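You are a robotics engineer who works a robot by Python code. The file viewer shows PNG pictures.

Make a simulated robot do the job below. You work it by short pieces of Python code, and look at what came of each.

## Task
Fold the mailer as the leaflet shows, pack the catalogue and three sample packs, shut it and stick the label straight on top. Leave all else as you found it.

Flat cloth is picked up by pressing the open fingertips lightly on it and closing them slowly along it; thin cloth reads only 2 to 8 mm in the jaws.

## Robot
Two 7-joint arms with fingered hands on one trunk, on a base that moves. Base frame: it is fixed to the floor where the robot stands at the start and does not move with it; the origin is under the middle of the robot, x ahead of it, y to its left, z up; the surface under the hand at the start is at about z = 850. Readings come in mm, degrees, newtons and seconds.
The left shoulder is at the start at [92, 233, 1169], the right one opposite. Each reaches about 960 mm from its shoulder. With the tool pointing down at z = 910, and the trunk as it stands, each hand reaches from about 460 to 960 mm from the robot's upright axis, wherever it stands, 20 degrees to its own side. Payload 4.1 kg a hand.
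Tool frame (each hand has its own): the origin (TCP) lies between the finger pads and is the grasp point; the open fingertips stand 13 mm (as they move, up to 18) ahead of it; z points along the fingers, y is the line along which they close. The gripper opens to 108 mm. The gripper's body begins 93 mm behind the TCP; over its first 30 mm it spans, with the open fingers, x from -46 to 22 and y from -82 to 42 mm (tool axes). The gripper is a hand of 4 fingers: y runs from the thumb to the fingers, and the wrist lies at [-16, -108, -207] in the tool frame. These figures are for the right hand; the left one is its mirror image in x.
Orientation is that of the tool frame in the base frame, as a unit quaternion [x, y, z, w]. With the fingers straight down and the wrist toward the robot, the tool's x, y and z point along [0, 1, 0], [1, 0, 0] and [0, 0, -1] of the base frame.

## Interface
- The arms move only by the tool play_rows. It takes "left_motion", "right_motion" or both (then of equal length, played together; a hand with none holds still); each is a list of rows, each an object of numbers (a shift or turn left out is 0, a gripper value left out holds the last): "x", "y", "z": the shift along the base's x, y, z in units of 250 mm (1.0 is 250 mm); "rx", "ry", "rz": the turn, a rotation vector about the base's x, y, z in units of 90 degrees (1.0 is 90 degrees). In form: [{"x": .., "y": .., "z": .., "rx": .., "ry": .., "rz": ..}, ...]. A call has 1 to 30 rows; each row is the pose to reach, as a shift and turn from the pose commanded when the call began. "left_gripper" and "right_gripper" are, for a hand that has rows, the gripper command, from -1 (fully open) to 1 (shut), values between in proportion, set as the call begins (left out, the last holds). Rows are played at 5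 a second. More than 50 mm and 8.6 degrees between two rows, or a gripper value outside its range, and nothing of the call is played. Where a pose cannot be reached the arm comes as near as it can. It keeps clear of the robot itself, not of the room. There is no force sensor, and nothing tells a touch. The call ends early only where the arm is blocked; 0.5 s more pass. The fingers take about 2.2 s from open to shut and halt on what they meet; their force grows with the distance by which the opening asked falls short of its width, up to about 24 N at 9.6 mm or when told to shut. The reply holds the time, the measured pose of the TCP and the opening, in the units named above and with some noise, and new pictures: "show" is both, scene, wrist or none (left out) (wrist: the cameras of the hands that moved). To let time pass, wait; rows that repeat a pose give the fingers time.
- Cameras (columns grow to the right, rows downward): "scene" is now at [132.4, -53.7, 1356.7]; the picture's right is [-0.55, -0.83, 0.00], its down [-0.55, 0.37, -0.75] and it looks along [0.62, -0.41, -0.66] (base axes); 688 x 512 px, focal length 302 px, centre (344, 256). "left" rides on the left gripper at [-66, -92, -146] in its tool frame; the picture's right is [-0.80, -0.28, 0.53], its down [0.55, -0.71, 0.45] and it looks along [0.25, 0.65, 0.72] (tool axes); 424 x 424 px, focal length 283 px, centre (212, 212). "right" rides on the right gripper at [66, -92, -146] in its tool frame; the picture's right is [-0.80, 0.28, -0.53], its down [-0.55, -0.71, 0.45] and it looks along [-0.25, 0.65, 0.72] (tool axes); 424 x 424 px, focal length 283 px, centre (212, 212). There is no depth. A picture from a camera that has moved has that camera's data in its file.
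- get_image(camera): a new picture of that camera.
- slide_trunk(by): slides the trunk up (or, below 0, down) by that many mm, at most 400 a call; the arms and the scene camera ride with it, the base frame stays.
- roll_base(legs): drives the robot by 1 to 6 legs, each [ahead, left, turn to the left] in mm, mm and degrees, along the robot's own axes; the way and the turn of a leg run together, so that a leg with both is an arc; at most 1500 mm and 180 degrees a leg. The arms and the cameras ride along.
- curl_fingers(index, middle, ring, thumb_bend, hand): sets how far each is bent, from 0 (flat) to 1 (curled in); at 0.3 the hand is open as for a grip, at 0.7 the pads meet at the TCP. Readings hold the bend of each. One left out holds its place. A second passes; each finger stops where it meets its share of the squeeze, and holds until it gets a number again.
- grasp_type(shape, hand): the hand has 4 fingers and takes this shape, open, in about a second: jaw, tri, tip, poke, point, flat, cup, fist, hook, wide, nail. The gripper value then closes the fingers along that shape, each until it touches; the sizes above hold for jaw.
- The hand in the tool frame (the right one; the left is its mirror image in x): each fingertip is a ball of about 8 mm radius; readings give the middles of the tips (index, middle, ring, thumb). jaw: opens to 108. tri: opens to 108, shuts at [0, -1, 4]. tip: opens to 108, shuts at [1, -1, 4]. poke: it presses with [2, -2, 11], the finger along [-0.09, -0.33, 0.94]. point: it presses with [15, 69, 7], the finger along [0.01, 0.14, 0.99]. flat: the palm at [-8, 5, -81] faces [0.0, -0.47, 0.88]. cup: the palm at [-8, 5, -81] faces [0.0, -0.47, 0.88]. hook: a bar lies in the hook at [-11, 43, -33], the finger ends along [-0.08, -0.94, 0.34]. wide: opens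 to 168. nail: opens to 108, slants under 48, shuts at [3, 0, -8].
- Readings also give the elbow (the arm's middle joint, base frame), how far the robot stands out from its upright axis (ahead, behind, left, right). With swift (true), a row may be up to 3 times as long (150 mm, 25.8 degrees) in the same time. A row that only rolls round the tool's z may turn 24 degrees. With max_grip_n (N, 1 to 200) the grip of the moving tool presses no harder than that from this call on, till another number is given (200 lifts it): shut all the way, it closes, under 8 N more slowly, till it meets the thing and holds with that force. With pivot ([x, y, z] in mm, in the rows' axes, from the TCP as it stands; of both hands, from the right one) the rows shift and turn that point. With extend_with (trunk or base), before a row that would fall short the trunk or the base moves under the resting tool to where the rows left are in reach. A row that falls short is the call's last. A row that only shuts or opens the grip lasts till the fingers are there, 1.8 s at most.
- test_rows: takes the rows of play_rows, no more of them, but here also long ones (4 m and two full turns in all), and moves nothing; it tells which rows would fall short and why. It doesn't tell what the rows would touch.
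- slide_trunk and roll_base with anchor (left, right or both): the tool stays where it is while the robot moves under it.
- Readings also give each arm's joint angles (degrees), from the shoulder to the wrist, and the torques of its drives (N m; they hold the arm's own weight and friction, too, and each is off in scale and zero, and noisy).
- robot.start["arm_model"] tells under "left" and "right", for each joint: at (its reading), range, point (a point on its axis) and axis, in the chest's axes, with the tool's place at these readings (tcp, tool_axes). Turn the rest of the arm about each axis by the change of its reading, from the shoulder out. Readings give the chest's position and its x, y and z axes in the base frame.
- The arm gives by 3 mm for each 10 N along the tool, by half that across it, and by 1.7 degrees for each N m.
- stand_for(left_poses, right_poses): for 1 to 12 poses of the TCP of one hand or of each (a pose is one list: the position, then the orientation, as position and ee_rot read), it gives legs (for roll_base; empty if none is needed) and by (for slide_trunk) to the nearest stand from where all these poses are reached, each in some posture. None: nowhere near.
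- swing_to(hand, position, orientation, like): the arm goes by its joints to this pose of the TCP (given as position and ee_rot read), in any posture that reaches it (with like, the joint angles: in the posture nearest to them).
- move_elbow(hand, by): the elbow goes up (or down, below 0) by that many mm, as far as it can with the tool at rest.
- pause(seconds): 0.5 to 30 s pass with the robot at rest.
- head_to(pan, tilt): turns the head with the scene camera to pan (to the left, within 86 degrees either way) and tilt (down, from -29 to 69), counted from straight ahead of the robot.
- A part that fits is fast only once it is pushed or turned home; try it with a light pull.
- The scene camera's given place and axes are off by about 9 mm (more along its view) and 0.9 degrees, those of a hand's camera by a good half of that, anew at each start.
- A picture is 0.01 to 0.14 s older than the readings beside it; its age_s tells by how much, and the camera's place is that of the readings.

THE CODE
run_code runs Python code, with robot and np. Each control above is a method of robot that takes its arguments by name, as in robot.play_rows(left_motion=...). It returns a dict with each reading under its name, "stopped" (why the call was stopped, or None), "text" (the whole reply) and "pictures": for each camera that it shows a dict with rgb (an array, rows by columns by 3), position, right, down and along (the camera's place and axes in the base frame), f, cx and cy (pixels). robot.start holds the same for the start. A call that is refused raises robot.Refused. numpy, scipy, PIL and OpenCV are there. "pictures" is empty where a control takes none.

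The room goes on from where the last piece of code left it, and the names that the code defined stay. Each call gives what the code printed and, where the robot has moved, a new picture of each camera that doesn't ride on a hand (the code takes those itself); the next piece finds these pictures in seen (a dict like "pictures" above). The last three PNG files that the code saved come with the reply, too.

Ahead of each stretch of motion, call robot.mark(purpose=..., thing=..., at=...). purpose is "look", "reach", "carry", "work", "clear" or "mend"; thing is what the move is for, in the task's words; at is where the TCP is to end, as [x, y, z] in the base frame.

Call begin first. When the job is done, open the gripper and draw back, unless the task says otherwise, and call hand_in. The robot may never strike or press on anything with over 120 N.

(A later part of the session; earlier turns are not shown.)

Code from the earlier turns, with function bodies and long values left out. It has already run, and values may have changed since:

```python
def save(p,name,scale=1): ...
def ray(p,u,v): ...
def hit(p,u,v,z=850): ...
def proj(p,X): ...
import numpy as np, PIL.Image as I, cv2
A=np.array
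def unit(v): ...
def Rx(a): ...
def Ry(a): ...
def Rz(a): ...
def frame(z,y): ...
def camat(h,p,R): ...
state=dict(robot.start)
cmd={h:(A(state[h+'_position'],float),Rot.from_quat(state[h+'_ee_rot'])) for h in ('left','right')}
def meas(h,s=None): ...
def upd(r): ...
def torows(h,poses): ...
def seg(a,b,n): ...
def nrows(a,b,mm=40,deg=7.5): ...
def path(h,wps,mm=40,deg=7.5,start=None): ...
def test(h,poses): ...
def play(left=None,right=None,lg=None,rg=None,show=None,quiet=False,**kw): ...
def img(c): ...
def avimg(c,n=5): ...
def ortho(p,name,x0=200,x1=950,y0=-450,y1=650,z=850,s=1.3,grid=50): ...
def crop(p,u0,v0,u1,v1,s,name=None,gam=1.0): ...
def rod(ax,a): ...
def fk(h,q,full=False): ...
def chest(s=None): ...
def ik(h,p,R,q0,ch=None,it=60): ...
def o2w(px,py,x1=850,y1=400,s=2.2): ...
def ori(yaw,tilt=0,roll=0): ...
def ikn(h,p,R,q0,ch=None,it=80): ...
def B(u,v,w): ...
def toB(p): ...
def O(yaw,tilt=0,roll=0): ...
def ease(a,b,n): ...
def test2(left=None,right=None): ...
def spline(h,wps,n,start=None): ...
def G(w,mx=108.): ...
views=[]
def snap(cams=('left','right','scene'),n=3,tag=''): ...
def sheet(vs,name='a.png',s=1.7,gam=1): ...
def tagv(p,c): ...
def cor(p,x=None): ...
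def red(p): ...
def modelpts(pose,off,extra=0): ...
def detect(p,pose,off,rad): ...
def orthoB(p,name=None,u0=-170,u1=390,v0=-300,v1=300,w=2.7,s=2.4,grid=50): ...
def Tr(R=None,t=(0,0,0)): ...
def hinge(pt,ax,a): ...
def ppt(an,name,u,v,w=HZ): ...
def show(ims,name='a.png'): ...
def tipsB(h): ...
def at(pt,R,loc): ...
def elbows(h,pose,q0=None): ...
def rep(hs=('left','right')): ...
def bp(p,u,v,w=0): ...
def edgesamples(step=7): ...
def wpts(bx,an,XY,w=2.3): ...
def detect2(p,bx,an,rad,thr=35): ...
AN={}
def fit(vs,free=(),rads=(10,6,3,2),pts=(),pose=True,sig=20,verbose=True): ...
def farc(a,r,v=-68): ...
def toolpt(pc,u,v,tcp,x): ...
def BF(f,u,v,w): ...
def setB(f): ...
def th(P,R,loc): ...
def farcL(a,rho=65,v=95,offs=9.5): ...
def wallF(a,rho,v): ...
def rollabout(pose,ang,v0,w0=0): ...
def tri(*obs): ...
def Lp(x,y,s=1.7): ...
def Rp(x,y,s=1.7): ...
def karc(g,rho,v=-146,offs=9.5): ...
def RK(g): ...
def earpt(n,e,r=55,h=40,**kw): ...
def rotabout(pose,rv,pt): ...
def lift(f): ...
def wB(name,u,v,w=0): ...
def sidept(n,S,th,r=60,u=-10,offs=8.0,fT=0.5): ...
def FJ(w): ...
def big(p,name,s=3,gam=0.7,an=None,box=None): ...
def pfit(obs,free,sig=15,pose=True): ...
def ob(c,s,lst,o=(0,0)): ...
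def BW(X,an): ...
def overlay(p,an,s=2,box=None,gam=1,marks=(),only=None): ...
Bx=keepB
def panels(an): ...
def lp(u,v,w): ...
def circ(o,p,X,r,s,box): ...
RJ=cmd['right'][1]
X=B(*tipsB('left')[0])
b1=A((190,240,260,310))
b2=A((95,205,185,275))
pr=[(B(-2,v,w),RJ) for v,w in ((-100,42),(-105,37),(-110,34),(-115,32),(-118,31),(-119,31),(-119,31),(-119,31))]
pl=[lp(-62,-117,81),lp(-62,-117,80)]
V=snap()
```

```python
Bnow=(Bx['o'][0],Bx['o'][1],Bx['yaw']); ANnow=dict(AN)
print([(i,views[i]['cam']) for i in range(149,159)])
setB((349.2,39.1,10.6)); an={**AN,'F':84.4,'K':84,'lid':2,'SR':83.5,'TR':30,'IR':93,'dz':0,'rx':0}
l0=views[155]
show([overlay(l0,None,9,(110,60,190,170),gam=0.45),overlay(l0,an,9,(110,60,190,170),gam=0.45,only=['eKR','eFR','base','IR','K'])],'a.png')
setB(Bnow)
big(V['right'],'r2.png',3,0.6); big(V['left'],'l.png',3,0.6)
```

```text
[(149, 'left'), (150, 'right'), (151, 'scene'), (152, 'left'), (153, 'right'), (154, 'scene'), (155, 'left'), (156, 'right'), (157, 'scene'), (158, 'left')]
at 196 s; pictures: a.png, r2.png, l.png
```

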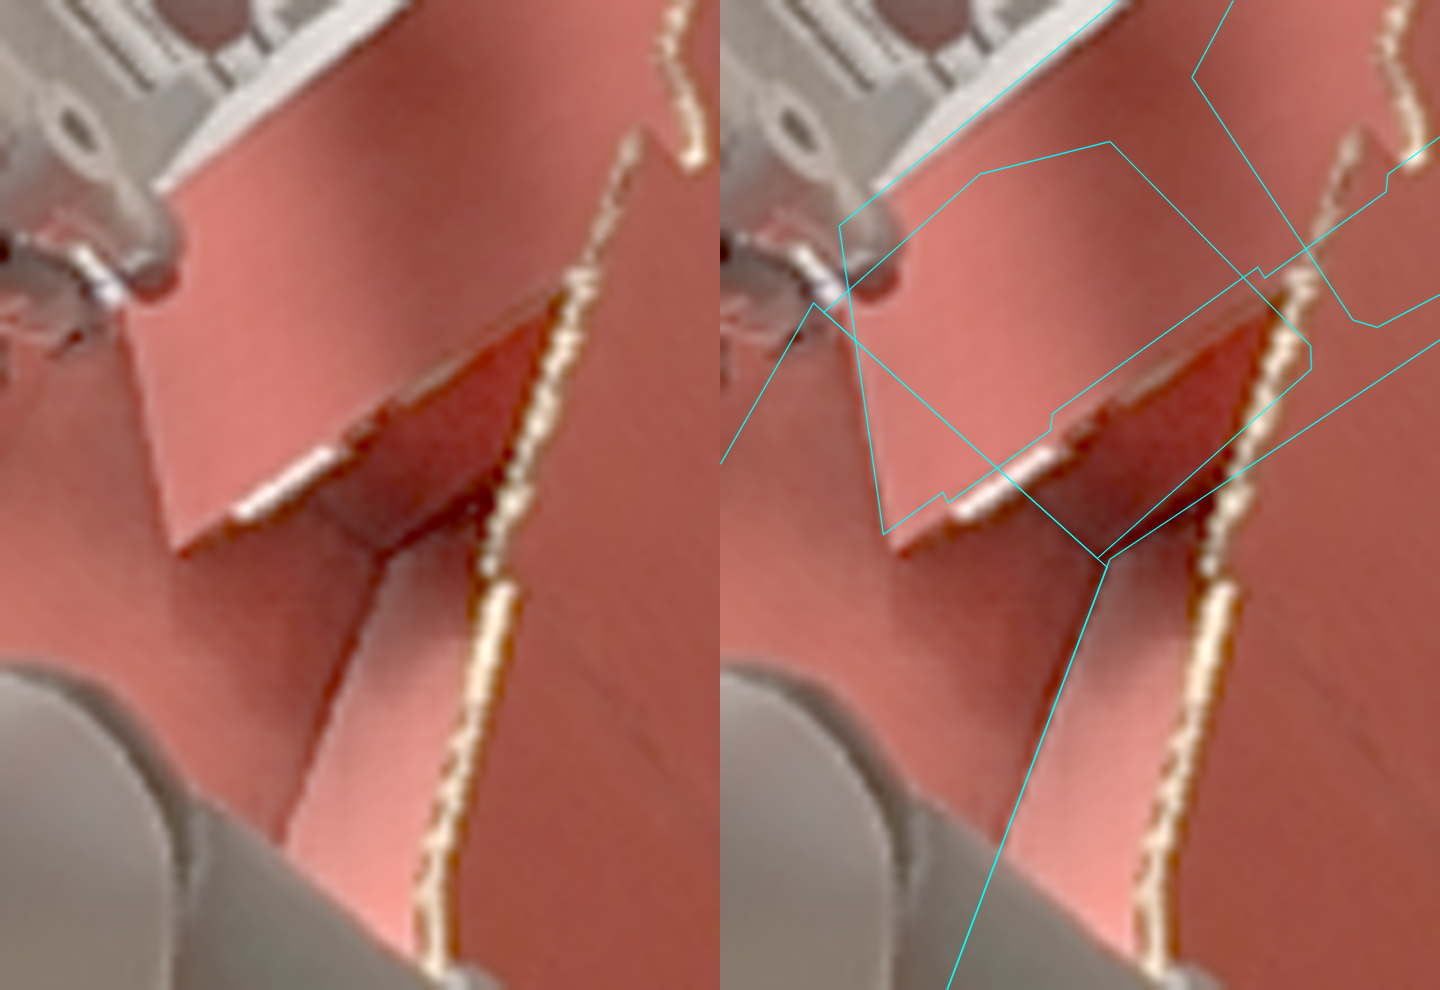

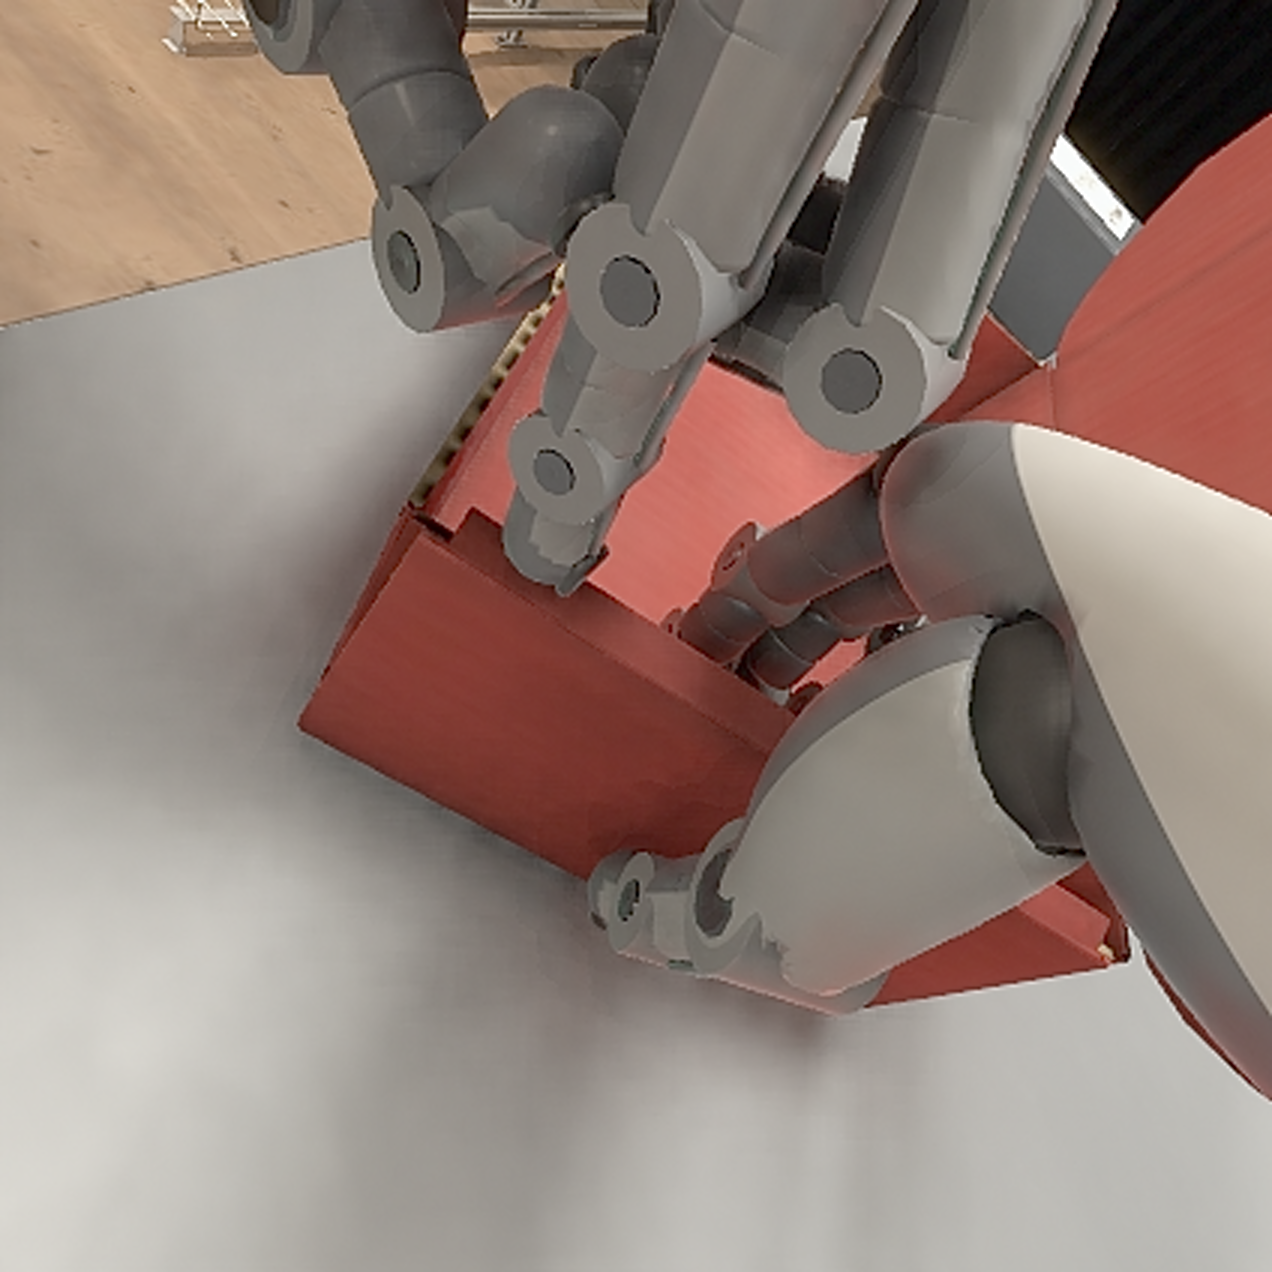

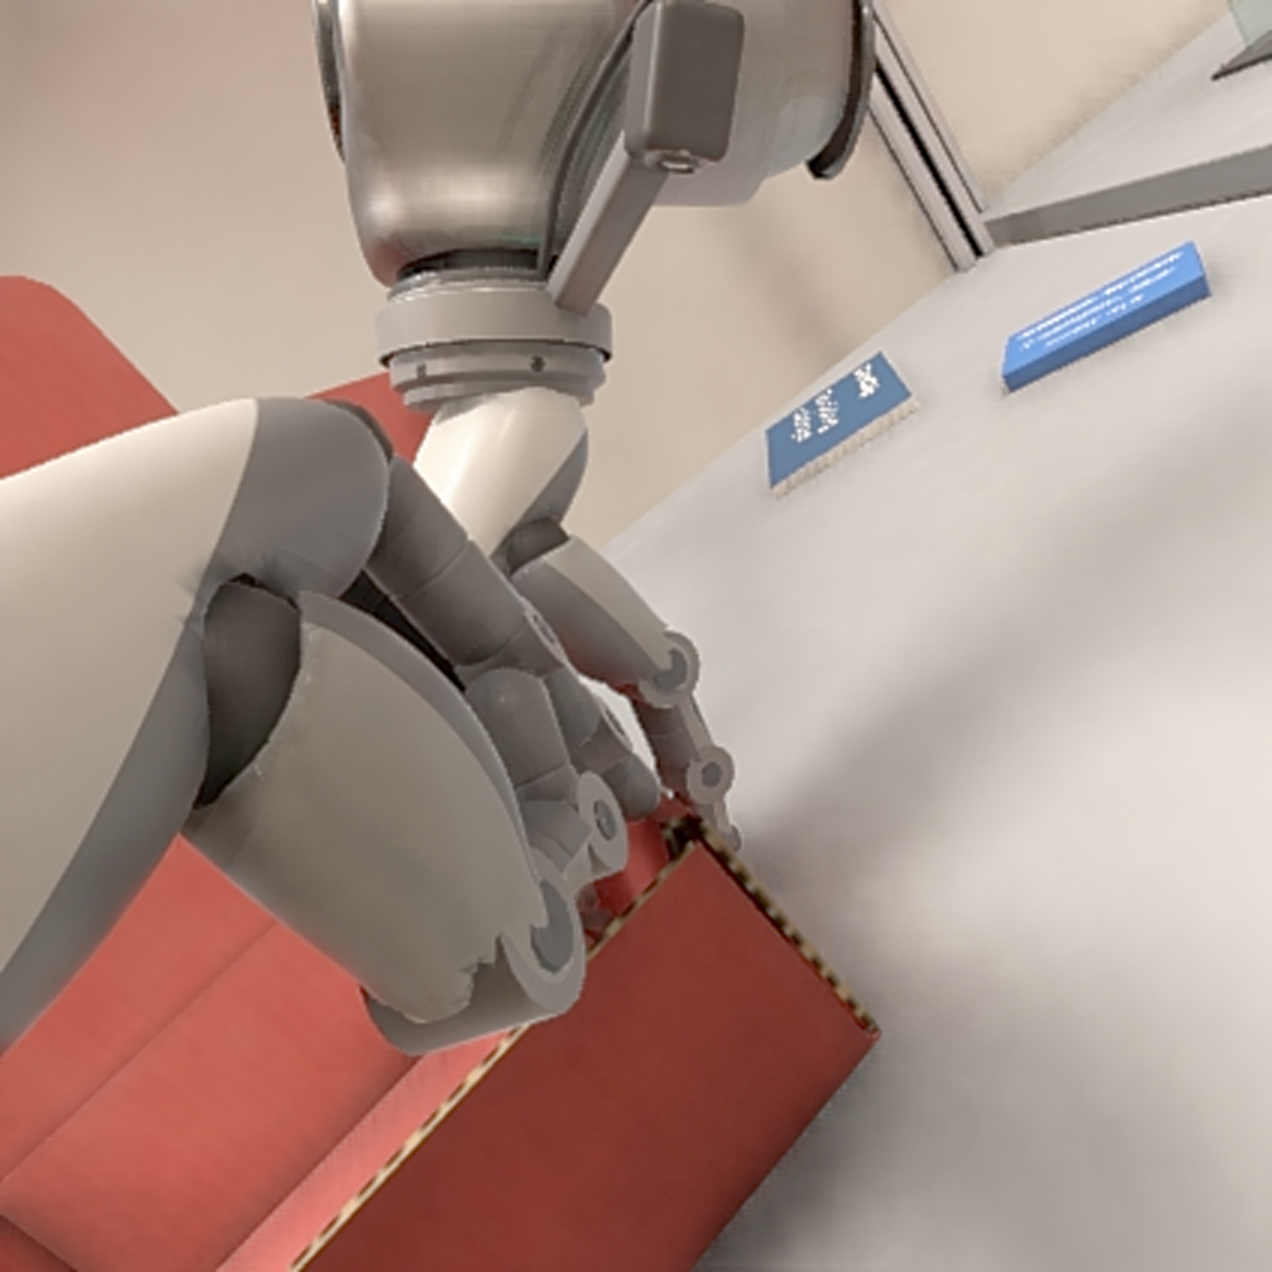

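```python
play(right=[cmd['right']]*5,rg=1,max_grip_n=200)
rep()
V=snap()
show([overlay(V['left'],None,8,(180,230,280,330),gam=0.5),overlay(V['right'],None,4,(70,120,270,320),gam=0.6)],'a.png')
```

```text
right at [370.9 -81.5 879. ] err [ 1.2  0.6 -3. ] 0.3 w 25.2 q [85.2, 56.2, -127.6, 105.9, -15.3, 12.0, 78.9] elb [307.5, -417.0, 1318.4]
left tcpB [ -61.7 -113.3   89.4] err [-1.4 -0.7  7.4] rot [-0.4 -0.6  0.1] w 0.0 tipsB [[-60.1, -116.6, 86.1], [-81.6, -91.1, 132.0], [-79.1, -71.8, 138.0], [-83.6, -105.9, 126.2]] 
    loc [[-2.1, 1.1, 4.4], [9.0, -4.4, -51.0], [26.9, -8.2, -59.9], [-4.8, -2.2, -43.2]] tq [11.77, 0.52, -1.23, 4.54, 2.32, -0.18, -0.47] elb [162.4, 324.2, 1005.4]
right tcpB [  -0.7 -118.6   28. ] err [ 1.3  0.4 -3. ] rot [-0.1 -0.1  0.2] w 25.2 tipsB [[-6.9, -95.4, 23.8], [11.5, -95.6, 25.7], [28.3, -96.3, 27.6], [-2.5, -129.2, 25.5]] 
    loc [[7.9, 22.7, 4.1], [-10.5, 23.9, 2.3], [-27.3, 24.3, 0.4], [1.1, -10.7, 2.5]] tq [21.56, 6.97, 9.03, 2.53, 0.74, 0.13, 0.17] elb [307.5, -417.0, 1318.4]
at 197 s; pictures: scene, a.png
```

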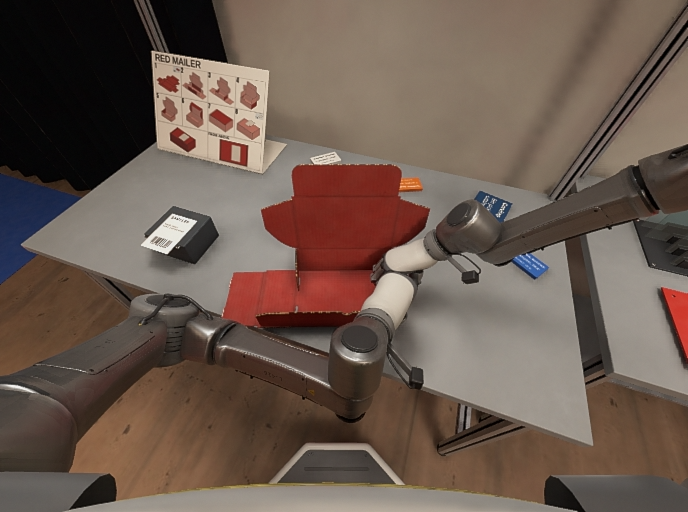

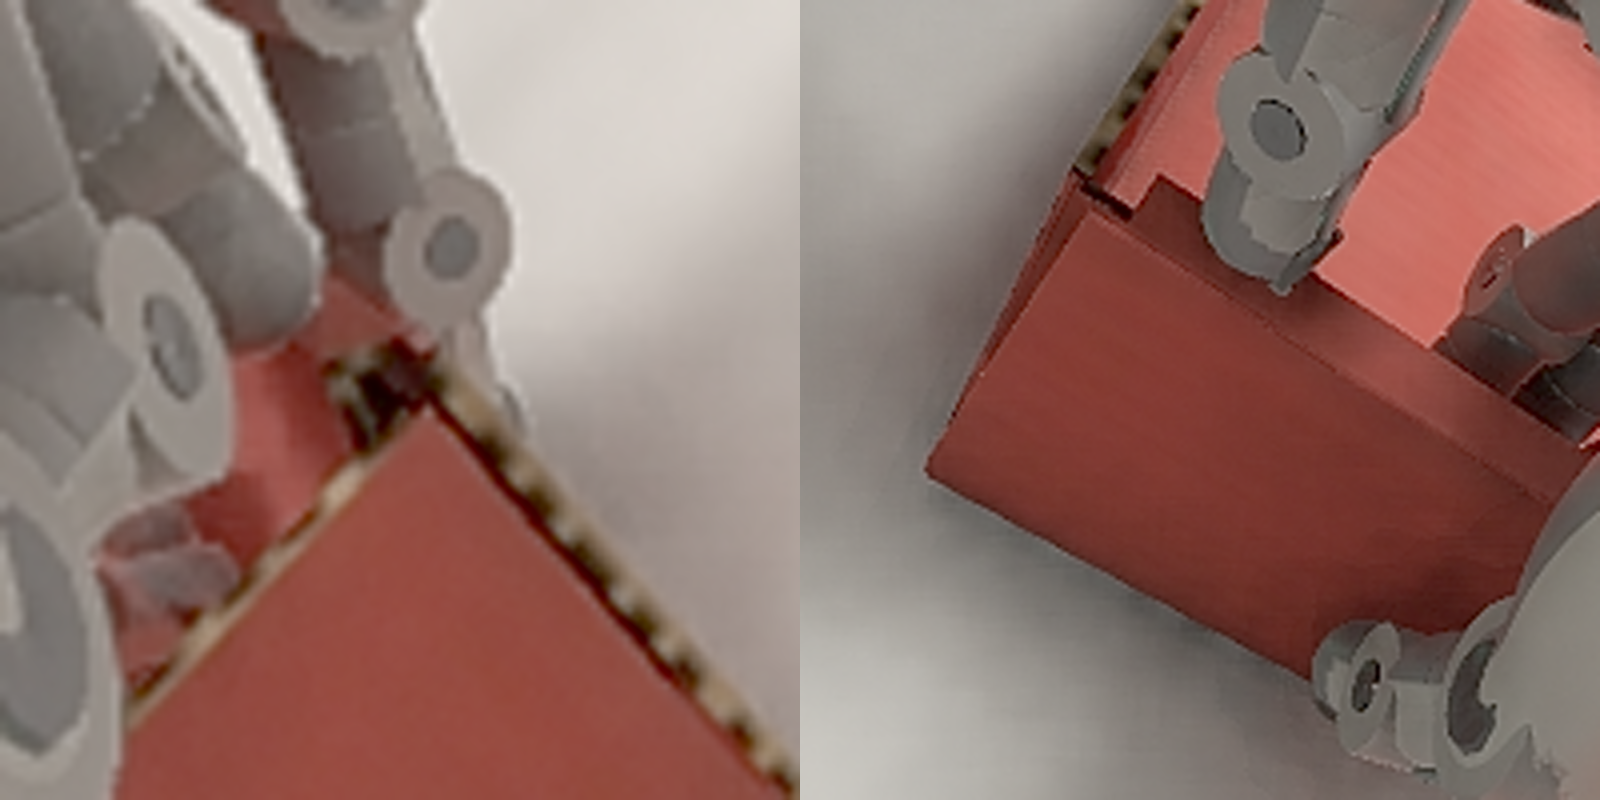

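```python
play(left=[lp(-62,-117,82),lp(-62,-117,83)],right=[cmd['right']]*5,rg=1,max_grip_n=199)
rep()
V=snap()
show([overlay(V['left'],None,8,(180,230,280,330),gam=0.5),overlay(V['right'],None,4,(70,120,270,320),gam=0.6)],'a.png')
```

```text
left at [310.8 -86.2 940.1] err [-0.4 -0.5  4.1] 0.6 w 0.0 q [42.8, 17.7, -90.6, 121.0, -24.6, -86.4, 82.4] elb [162.4, 324.2, 1005.4]
right at [371.1 -81.4 879.1] err [ 1.4  0.7 -2.9] 0.3 w 24.9 q [85.3, 56.2, -127.7, 106.0, -15.3, 11.9, 78.9] elb [307.5, -417.0, 1318.4]
left tcpB [ -60.7 -113.    89.1] err [-0.5 -0.4  4.1] rot [-0.3 -0.5 -0. ] w 0.0 tipsB [[-60.3, -115.4, 86.5], [-80.5, -90.9, 131.8], [-78.0, -71.6, 137.8], [-82.6, -105.7, 126.0]] 
    loc [[-1.9, 0.1, 3.0], [9.0, -4.4, -51.0], [26.9, -8.2, -59.9], [-4.8, -2.2, -43.2]] tq [13.57, 0.55, 0.03, 5.61, 1.38, -0.28, -0.48] elb [162.4, 324.2, 1005.4]
right tcpB [  -0.5 -118.6   28.1] err [ 1.5  0.4 -2.9] rot [-0.1  0.   0.2] w 24.9 tipsB [[-7.5, -95.5, 24.6], [11.7, -95.5, 25.8], [28.5, -96.3, 27.6], [-2.3, -129.2, 25.6]] 
    loc [[8.7, 22.5, 3.5], [-10.5, 23.9, 2.3], [-27.3, 24.3, 0.4], [1.1, -10.7, 2.5]] tq [20.14, 7.77, 8.66, 2.55, 0.51, 0.03, 0.08] elb [307.5, -417.0, 1318.4]
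at 199 s; pictures: scene, a.png
```

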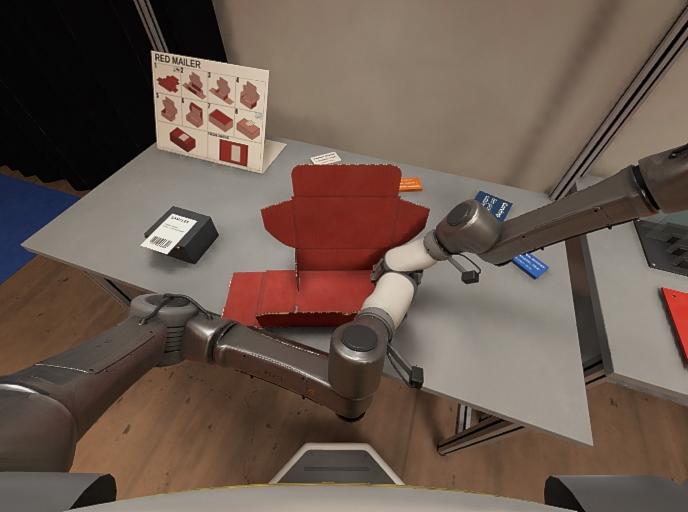

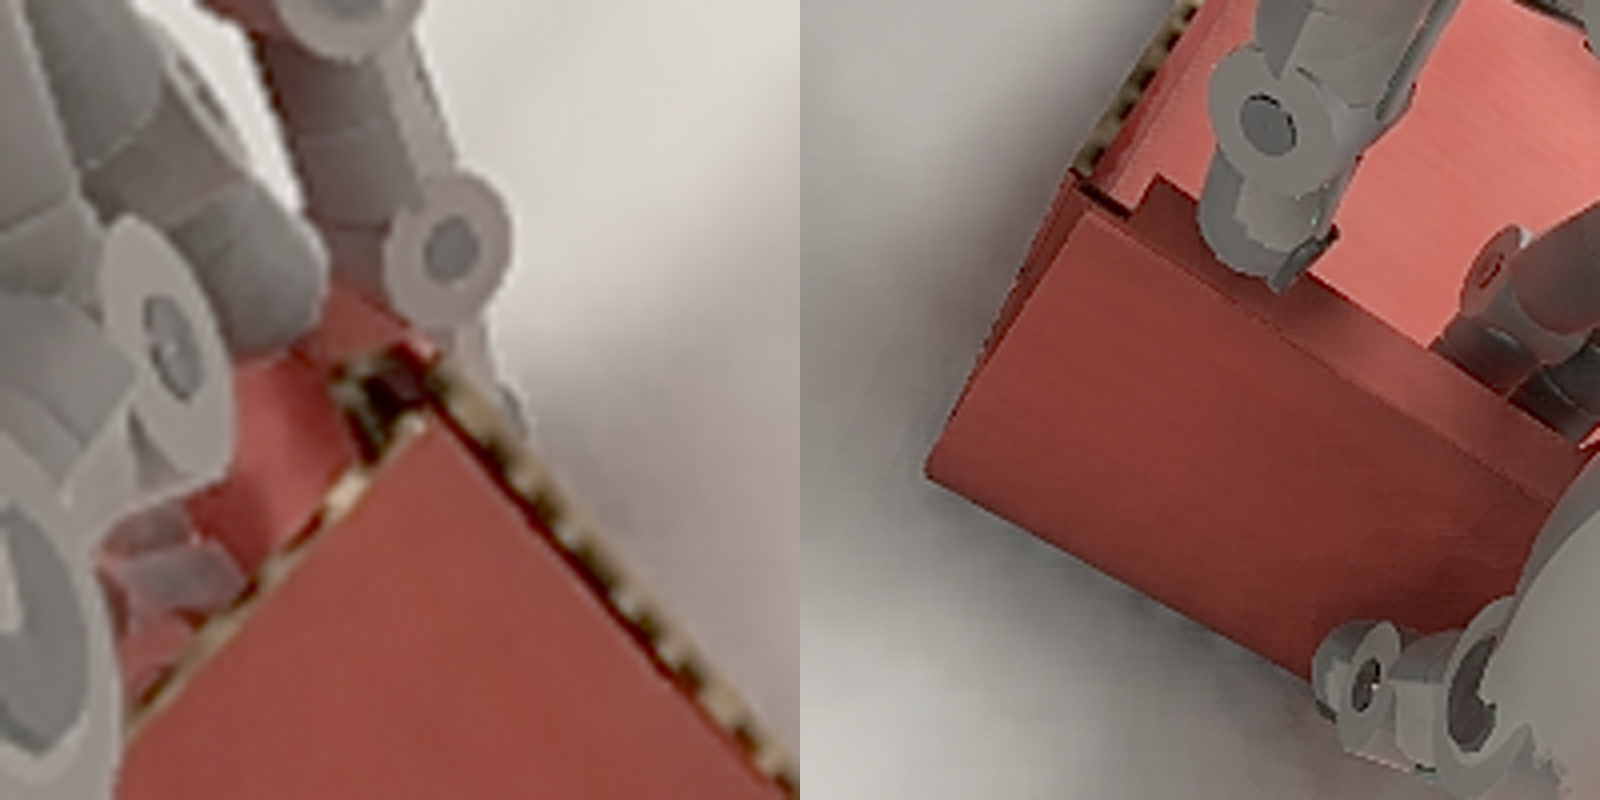

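```python
c0=cmd['right']; 
pr=[rotabout(c0,(a,0,0),(0,-113,25)) for a in (2,4,6,7,7,7)]
print([ (toB(p[0]+p[1].apply(state['right_fingertips'][1])).round(1)) for p in (c0,pr[-1])])
play(left=[lp(-62,-117,87),lp(-62,-117,90)],right=pr,rg=1,max_grip_n=200)
rep()
V=snap()
show([overlay(V['left'],None,8,(180,230,280,330),gam=0.5),overlay(V['right'],None,4,(70,120,270,320),gam=0.6)],'a.png')
```

```text
[array([ 10.3, -96. ,  28.7]), array([ 10.3, -96.5,  30.7])]
left at [311.1 -86.1 942.7] err [-0.1 -0.4 -0.3] 0.1 w 0.0 q [42.9, 17.6, -90.3, 121.4, -23.9, -86.8, 81.9] elb [163.3, 325.9, 1003.7]
right at [371.  -81.8 879. ] err [ 1.2  1.  -2.2] 0.3 w 25.4 q [76.7, 60.1, -118.8, 104.7, -13.9, 16.3, 72.8] elb [287.8, -449.0, 1286.3]
left tcpB [ -60.4 -113.    91.7] err [-0.2 -0.4 -0.3] rot [0.1 0.  0.1] w 0.0 tipsB [[-62.3, -115.1, 88.7], [-79.9, -91.2, 134.7], [-77.4, -72.0, 140.8], [-84.2, -105.7, 128.6]] 
    loc [[-2.8, -1.9, 2.4], [9.0, -4.4, -51.0], [26.9, -8.2, -59.9], [-5.7, -4.1, -43.9]] tq [19.63, -2.44, 4.11, 8.36, -1.02, 0.24, -0.31] elb [163.3, 325.9, 1003.7]
right tcpB [  -0.6 -119.    28. ] err [ 1.4  0.7 -2.2] rot [-0.3 -0.   0.1] w 25.4 tipsB [[-7.7, -95.6, 27.2], [11.6, -95.8, 28.4], [28.4, -96.8, 30.2], [-2.3, -128.7, 25.4]] 
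    loc [[8.7, 22.5, 3.5], [-10.5, 23.9, 2.3], [-27.3, 24.3, 0.4], [0.9, -10.1, 1.4]] tq [18.99, 8.89, 8.74, 2.96, 0.45, 0.12, -0.07] elb [287.8, -449.0, 1286.3]
at 200 s; pictures: scene, a.png
```

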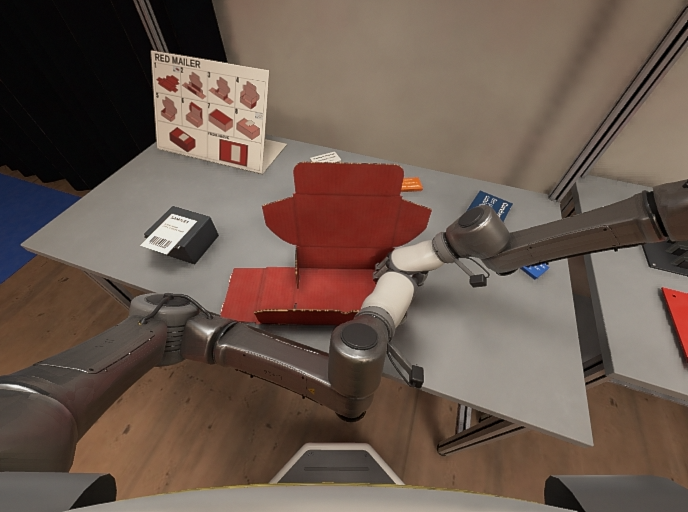

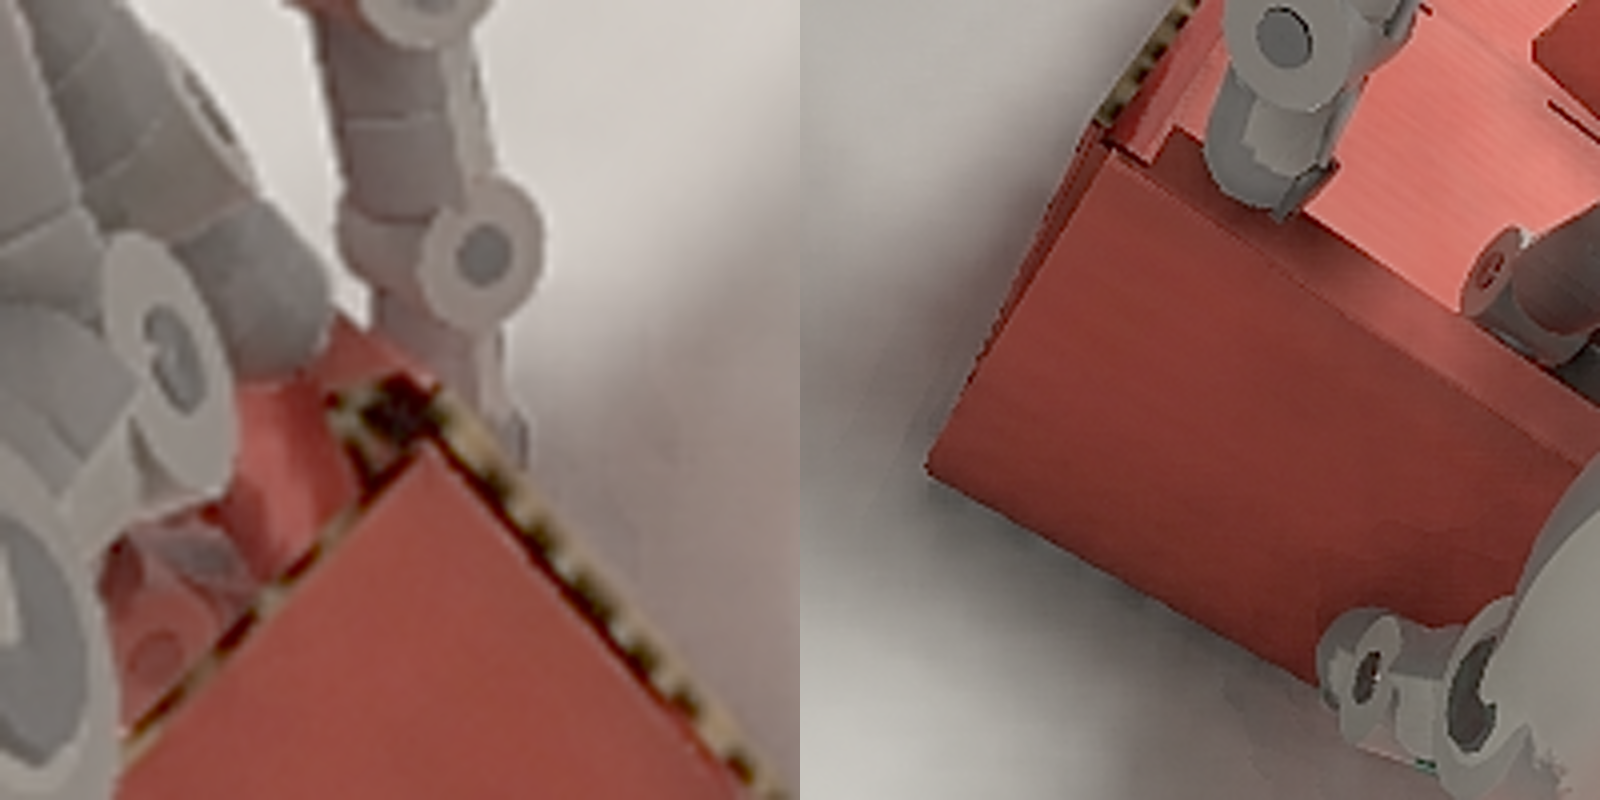

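```python
big(V['scene'],'s.png',5,0.8,None,(200,150,460,360))
big(V['right'],'r.png',3,0.6); big(V['left'],'l.png',3,0.6)
print(state['text'])
```

```text
t: 200.4
left_position: [311.1, -86.1, 942.7]
left_ee_rot: [0.797, 0.554, 0.138, 0.198]
left_gripper_width: 0.0
left_shape: poke
left_bend: [0.71, 0.93, 0.95, 1.0]
left_fingertips: [[-2.8, -1.9, 2.4], [9.0, -4.4, -51.0], [26.9, -8.2, -59.9], [-5.7, -4.1, -43.9]]
left_joint angles: [42.9, 17.6, -90.3, 121.4, -23.9, -86.8, 81.9]
left_joint torques: [19.63, -2.44, 4.11, 8.36, -1.02, 0.24, -0.31]
left_elbow: [163.3, 325.9, 1003.7]
right_position: [371.0, -81.8, 879.0]
right_ee_rot: [-0.049, 0.997, 0.058, -0.007]
right_gripper_width: 25.4
right_shape: jaw
right_bend: [0.59, 0.58, 0.58, 0.63]
right_fingertips: [[8.7, 22.5, 3.5], [-10.5, 23.9, 2.3], [-27.3, 24.3, 0.4], [0.9, -10.1, 1.4]]
right_joint angles: [76.7, 60.1, -118.8, 104.7, -13.9, 16.3, 72.8]
right_joint torques: [18.99, 8.89, 8.74, 2.96, 0.45, 0.12, -0.07]
right_elbow: [287.8, -449.0, 1286.3]
left joints allow a turn about the tool's z of: [160.0, -60.0]
right joints allow a turn about the tool's z of: [80.0, -190.0]
trunk travel left (down, up): [-783.0, 157.0]
robot x, y, heading: [-143.5, -7.7, 6.6]
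stands out: [565.0, 289.0, 364.0, 576.0]
chest position: [-139.3, -8.4, 1277.0]
chest axes: [[0.9932, 0.1165, -0.0036], [-0.1165, 0.9932, 0.0012], [0.0038, -0.0008, 1.0]]
head pan, tilt: [0.0, 51.9]
at 200 s; pictures: s.png, r.png, l.png
```

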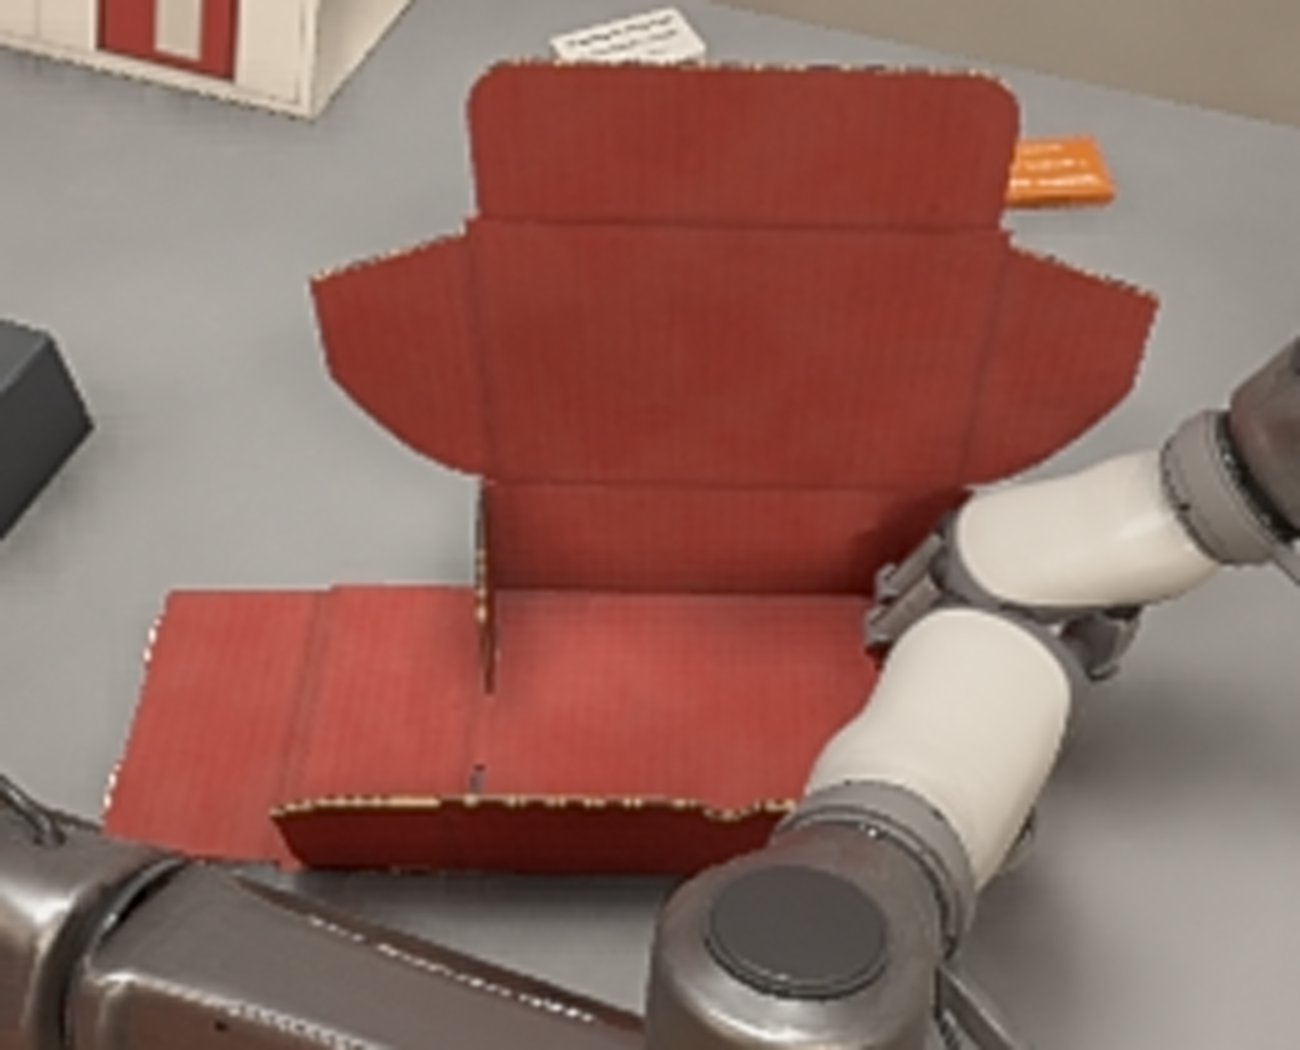

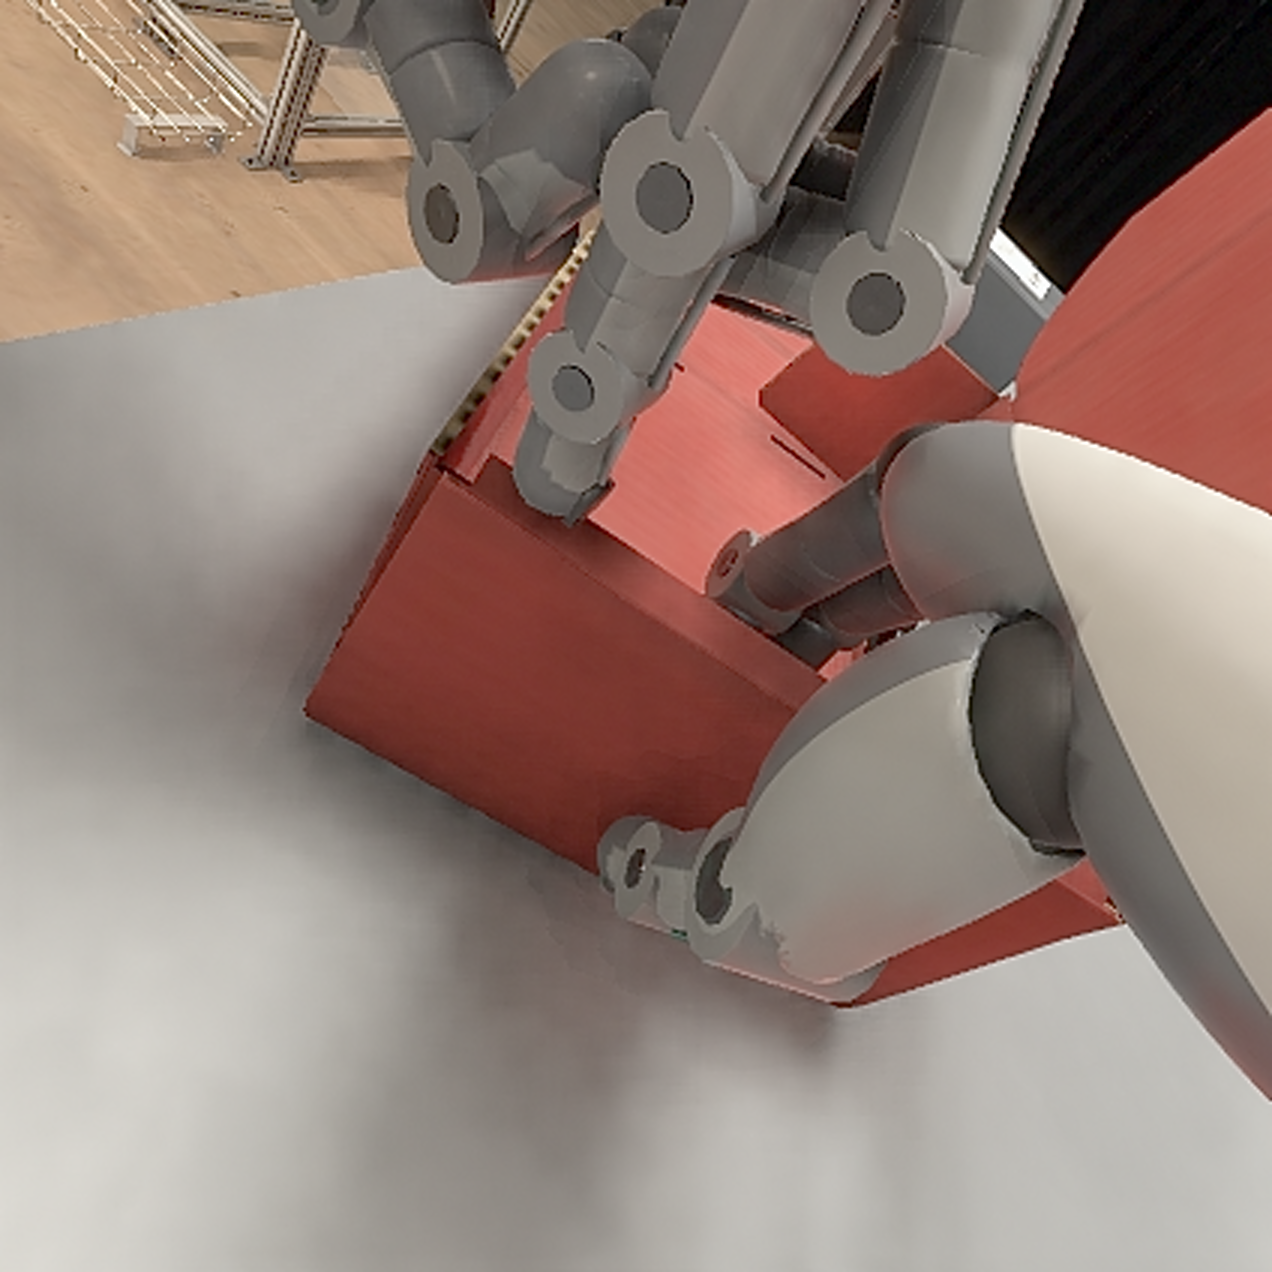

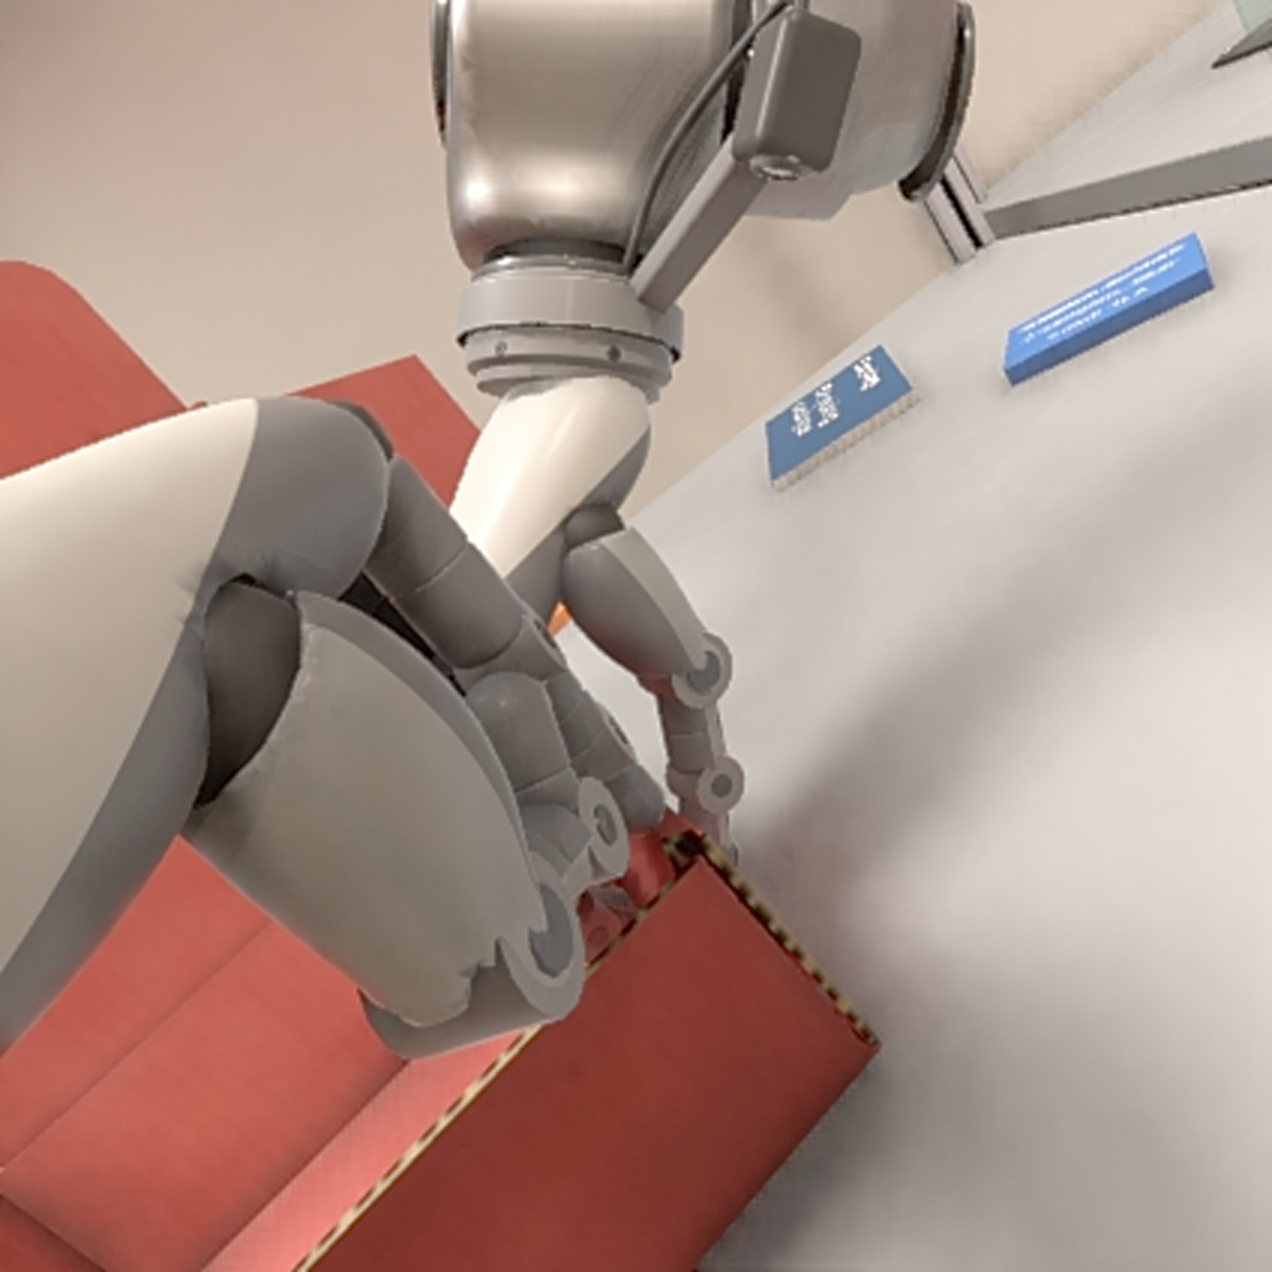

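```python
r=robot.curl_fingers(index=0.72,middle=0.72,ring=0.72,hand='right'); upd(r)
print(r['stopped'],state['right_bend'],state['right_gripper_width']); rep()
V=snap()
show([overlay(V['left'],None,8,(180,230,280,330),gam=0.5),overlay(V['right'],None,4,(70,120,270,320),gam=0.6)],'a.png')
```

```text
None [0.56, 0.56, 0.57, 0.63] 19.6
left tcpB [ -61.9 -112.2   91.4] err [-1.7  0.4 -0.6] rot [0.1 0.  0.1] w 0.0 tipsB [[-60.1, -114.9, 88.5], [-81.4, -90.5, 134.4], [-78.9, -71.2, 140.5], [-85.4, -105.1, 130.1]] 
    loc [[-1.5, 1.2, 3.9], [9.0, -4.4, -51.0], [26.9, -8.2, -59.9], [-5.7, -3.0, -45.4]] tq [21.25, -2.47, 5.51, 8.68, -1.56, 0.04, -0.32] elb [163.4, 323.3, 1005.9]
right tcpB [   0.4 -118.9   28.1] err [ 2.4  0.8 -2.1] rot [ 0.2 -0.1  0.1] w 19.6 tipsB [[-9.1, -93.8, 25.2], [11.4, -95.2, 25.2], [30.0, -96.7, 28.7], [-0.9, -128.0, 24.6]] 
    loc [[11.3, 23.8, 6.0], [-9.3, 23.9, 5.8], [-27.9, 24.2, 2.2], [0.6, -9.5, 2.3]] tq [18.17, 9.53, 7.56, 2.77, 0.41, 0.23, -0.01] elb [288.4, -449.7, 1283.9]
at 201 s; pictures: scene, a.png
```

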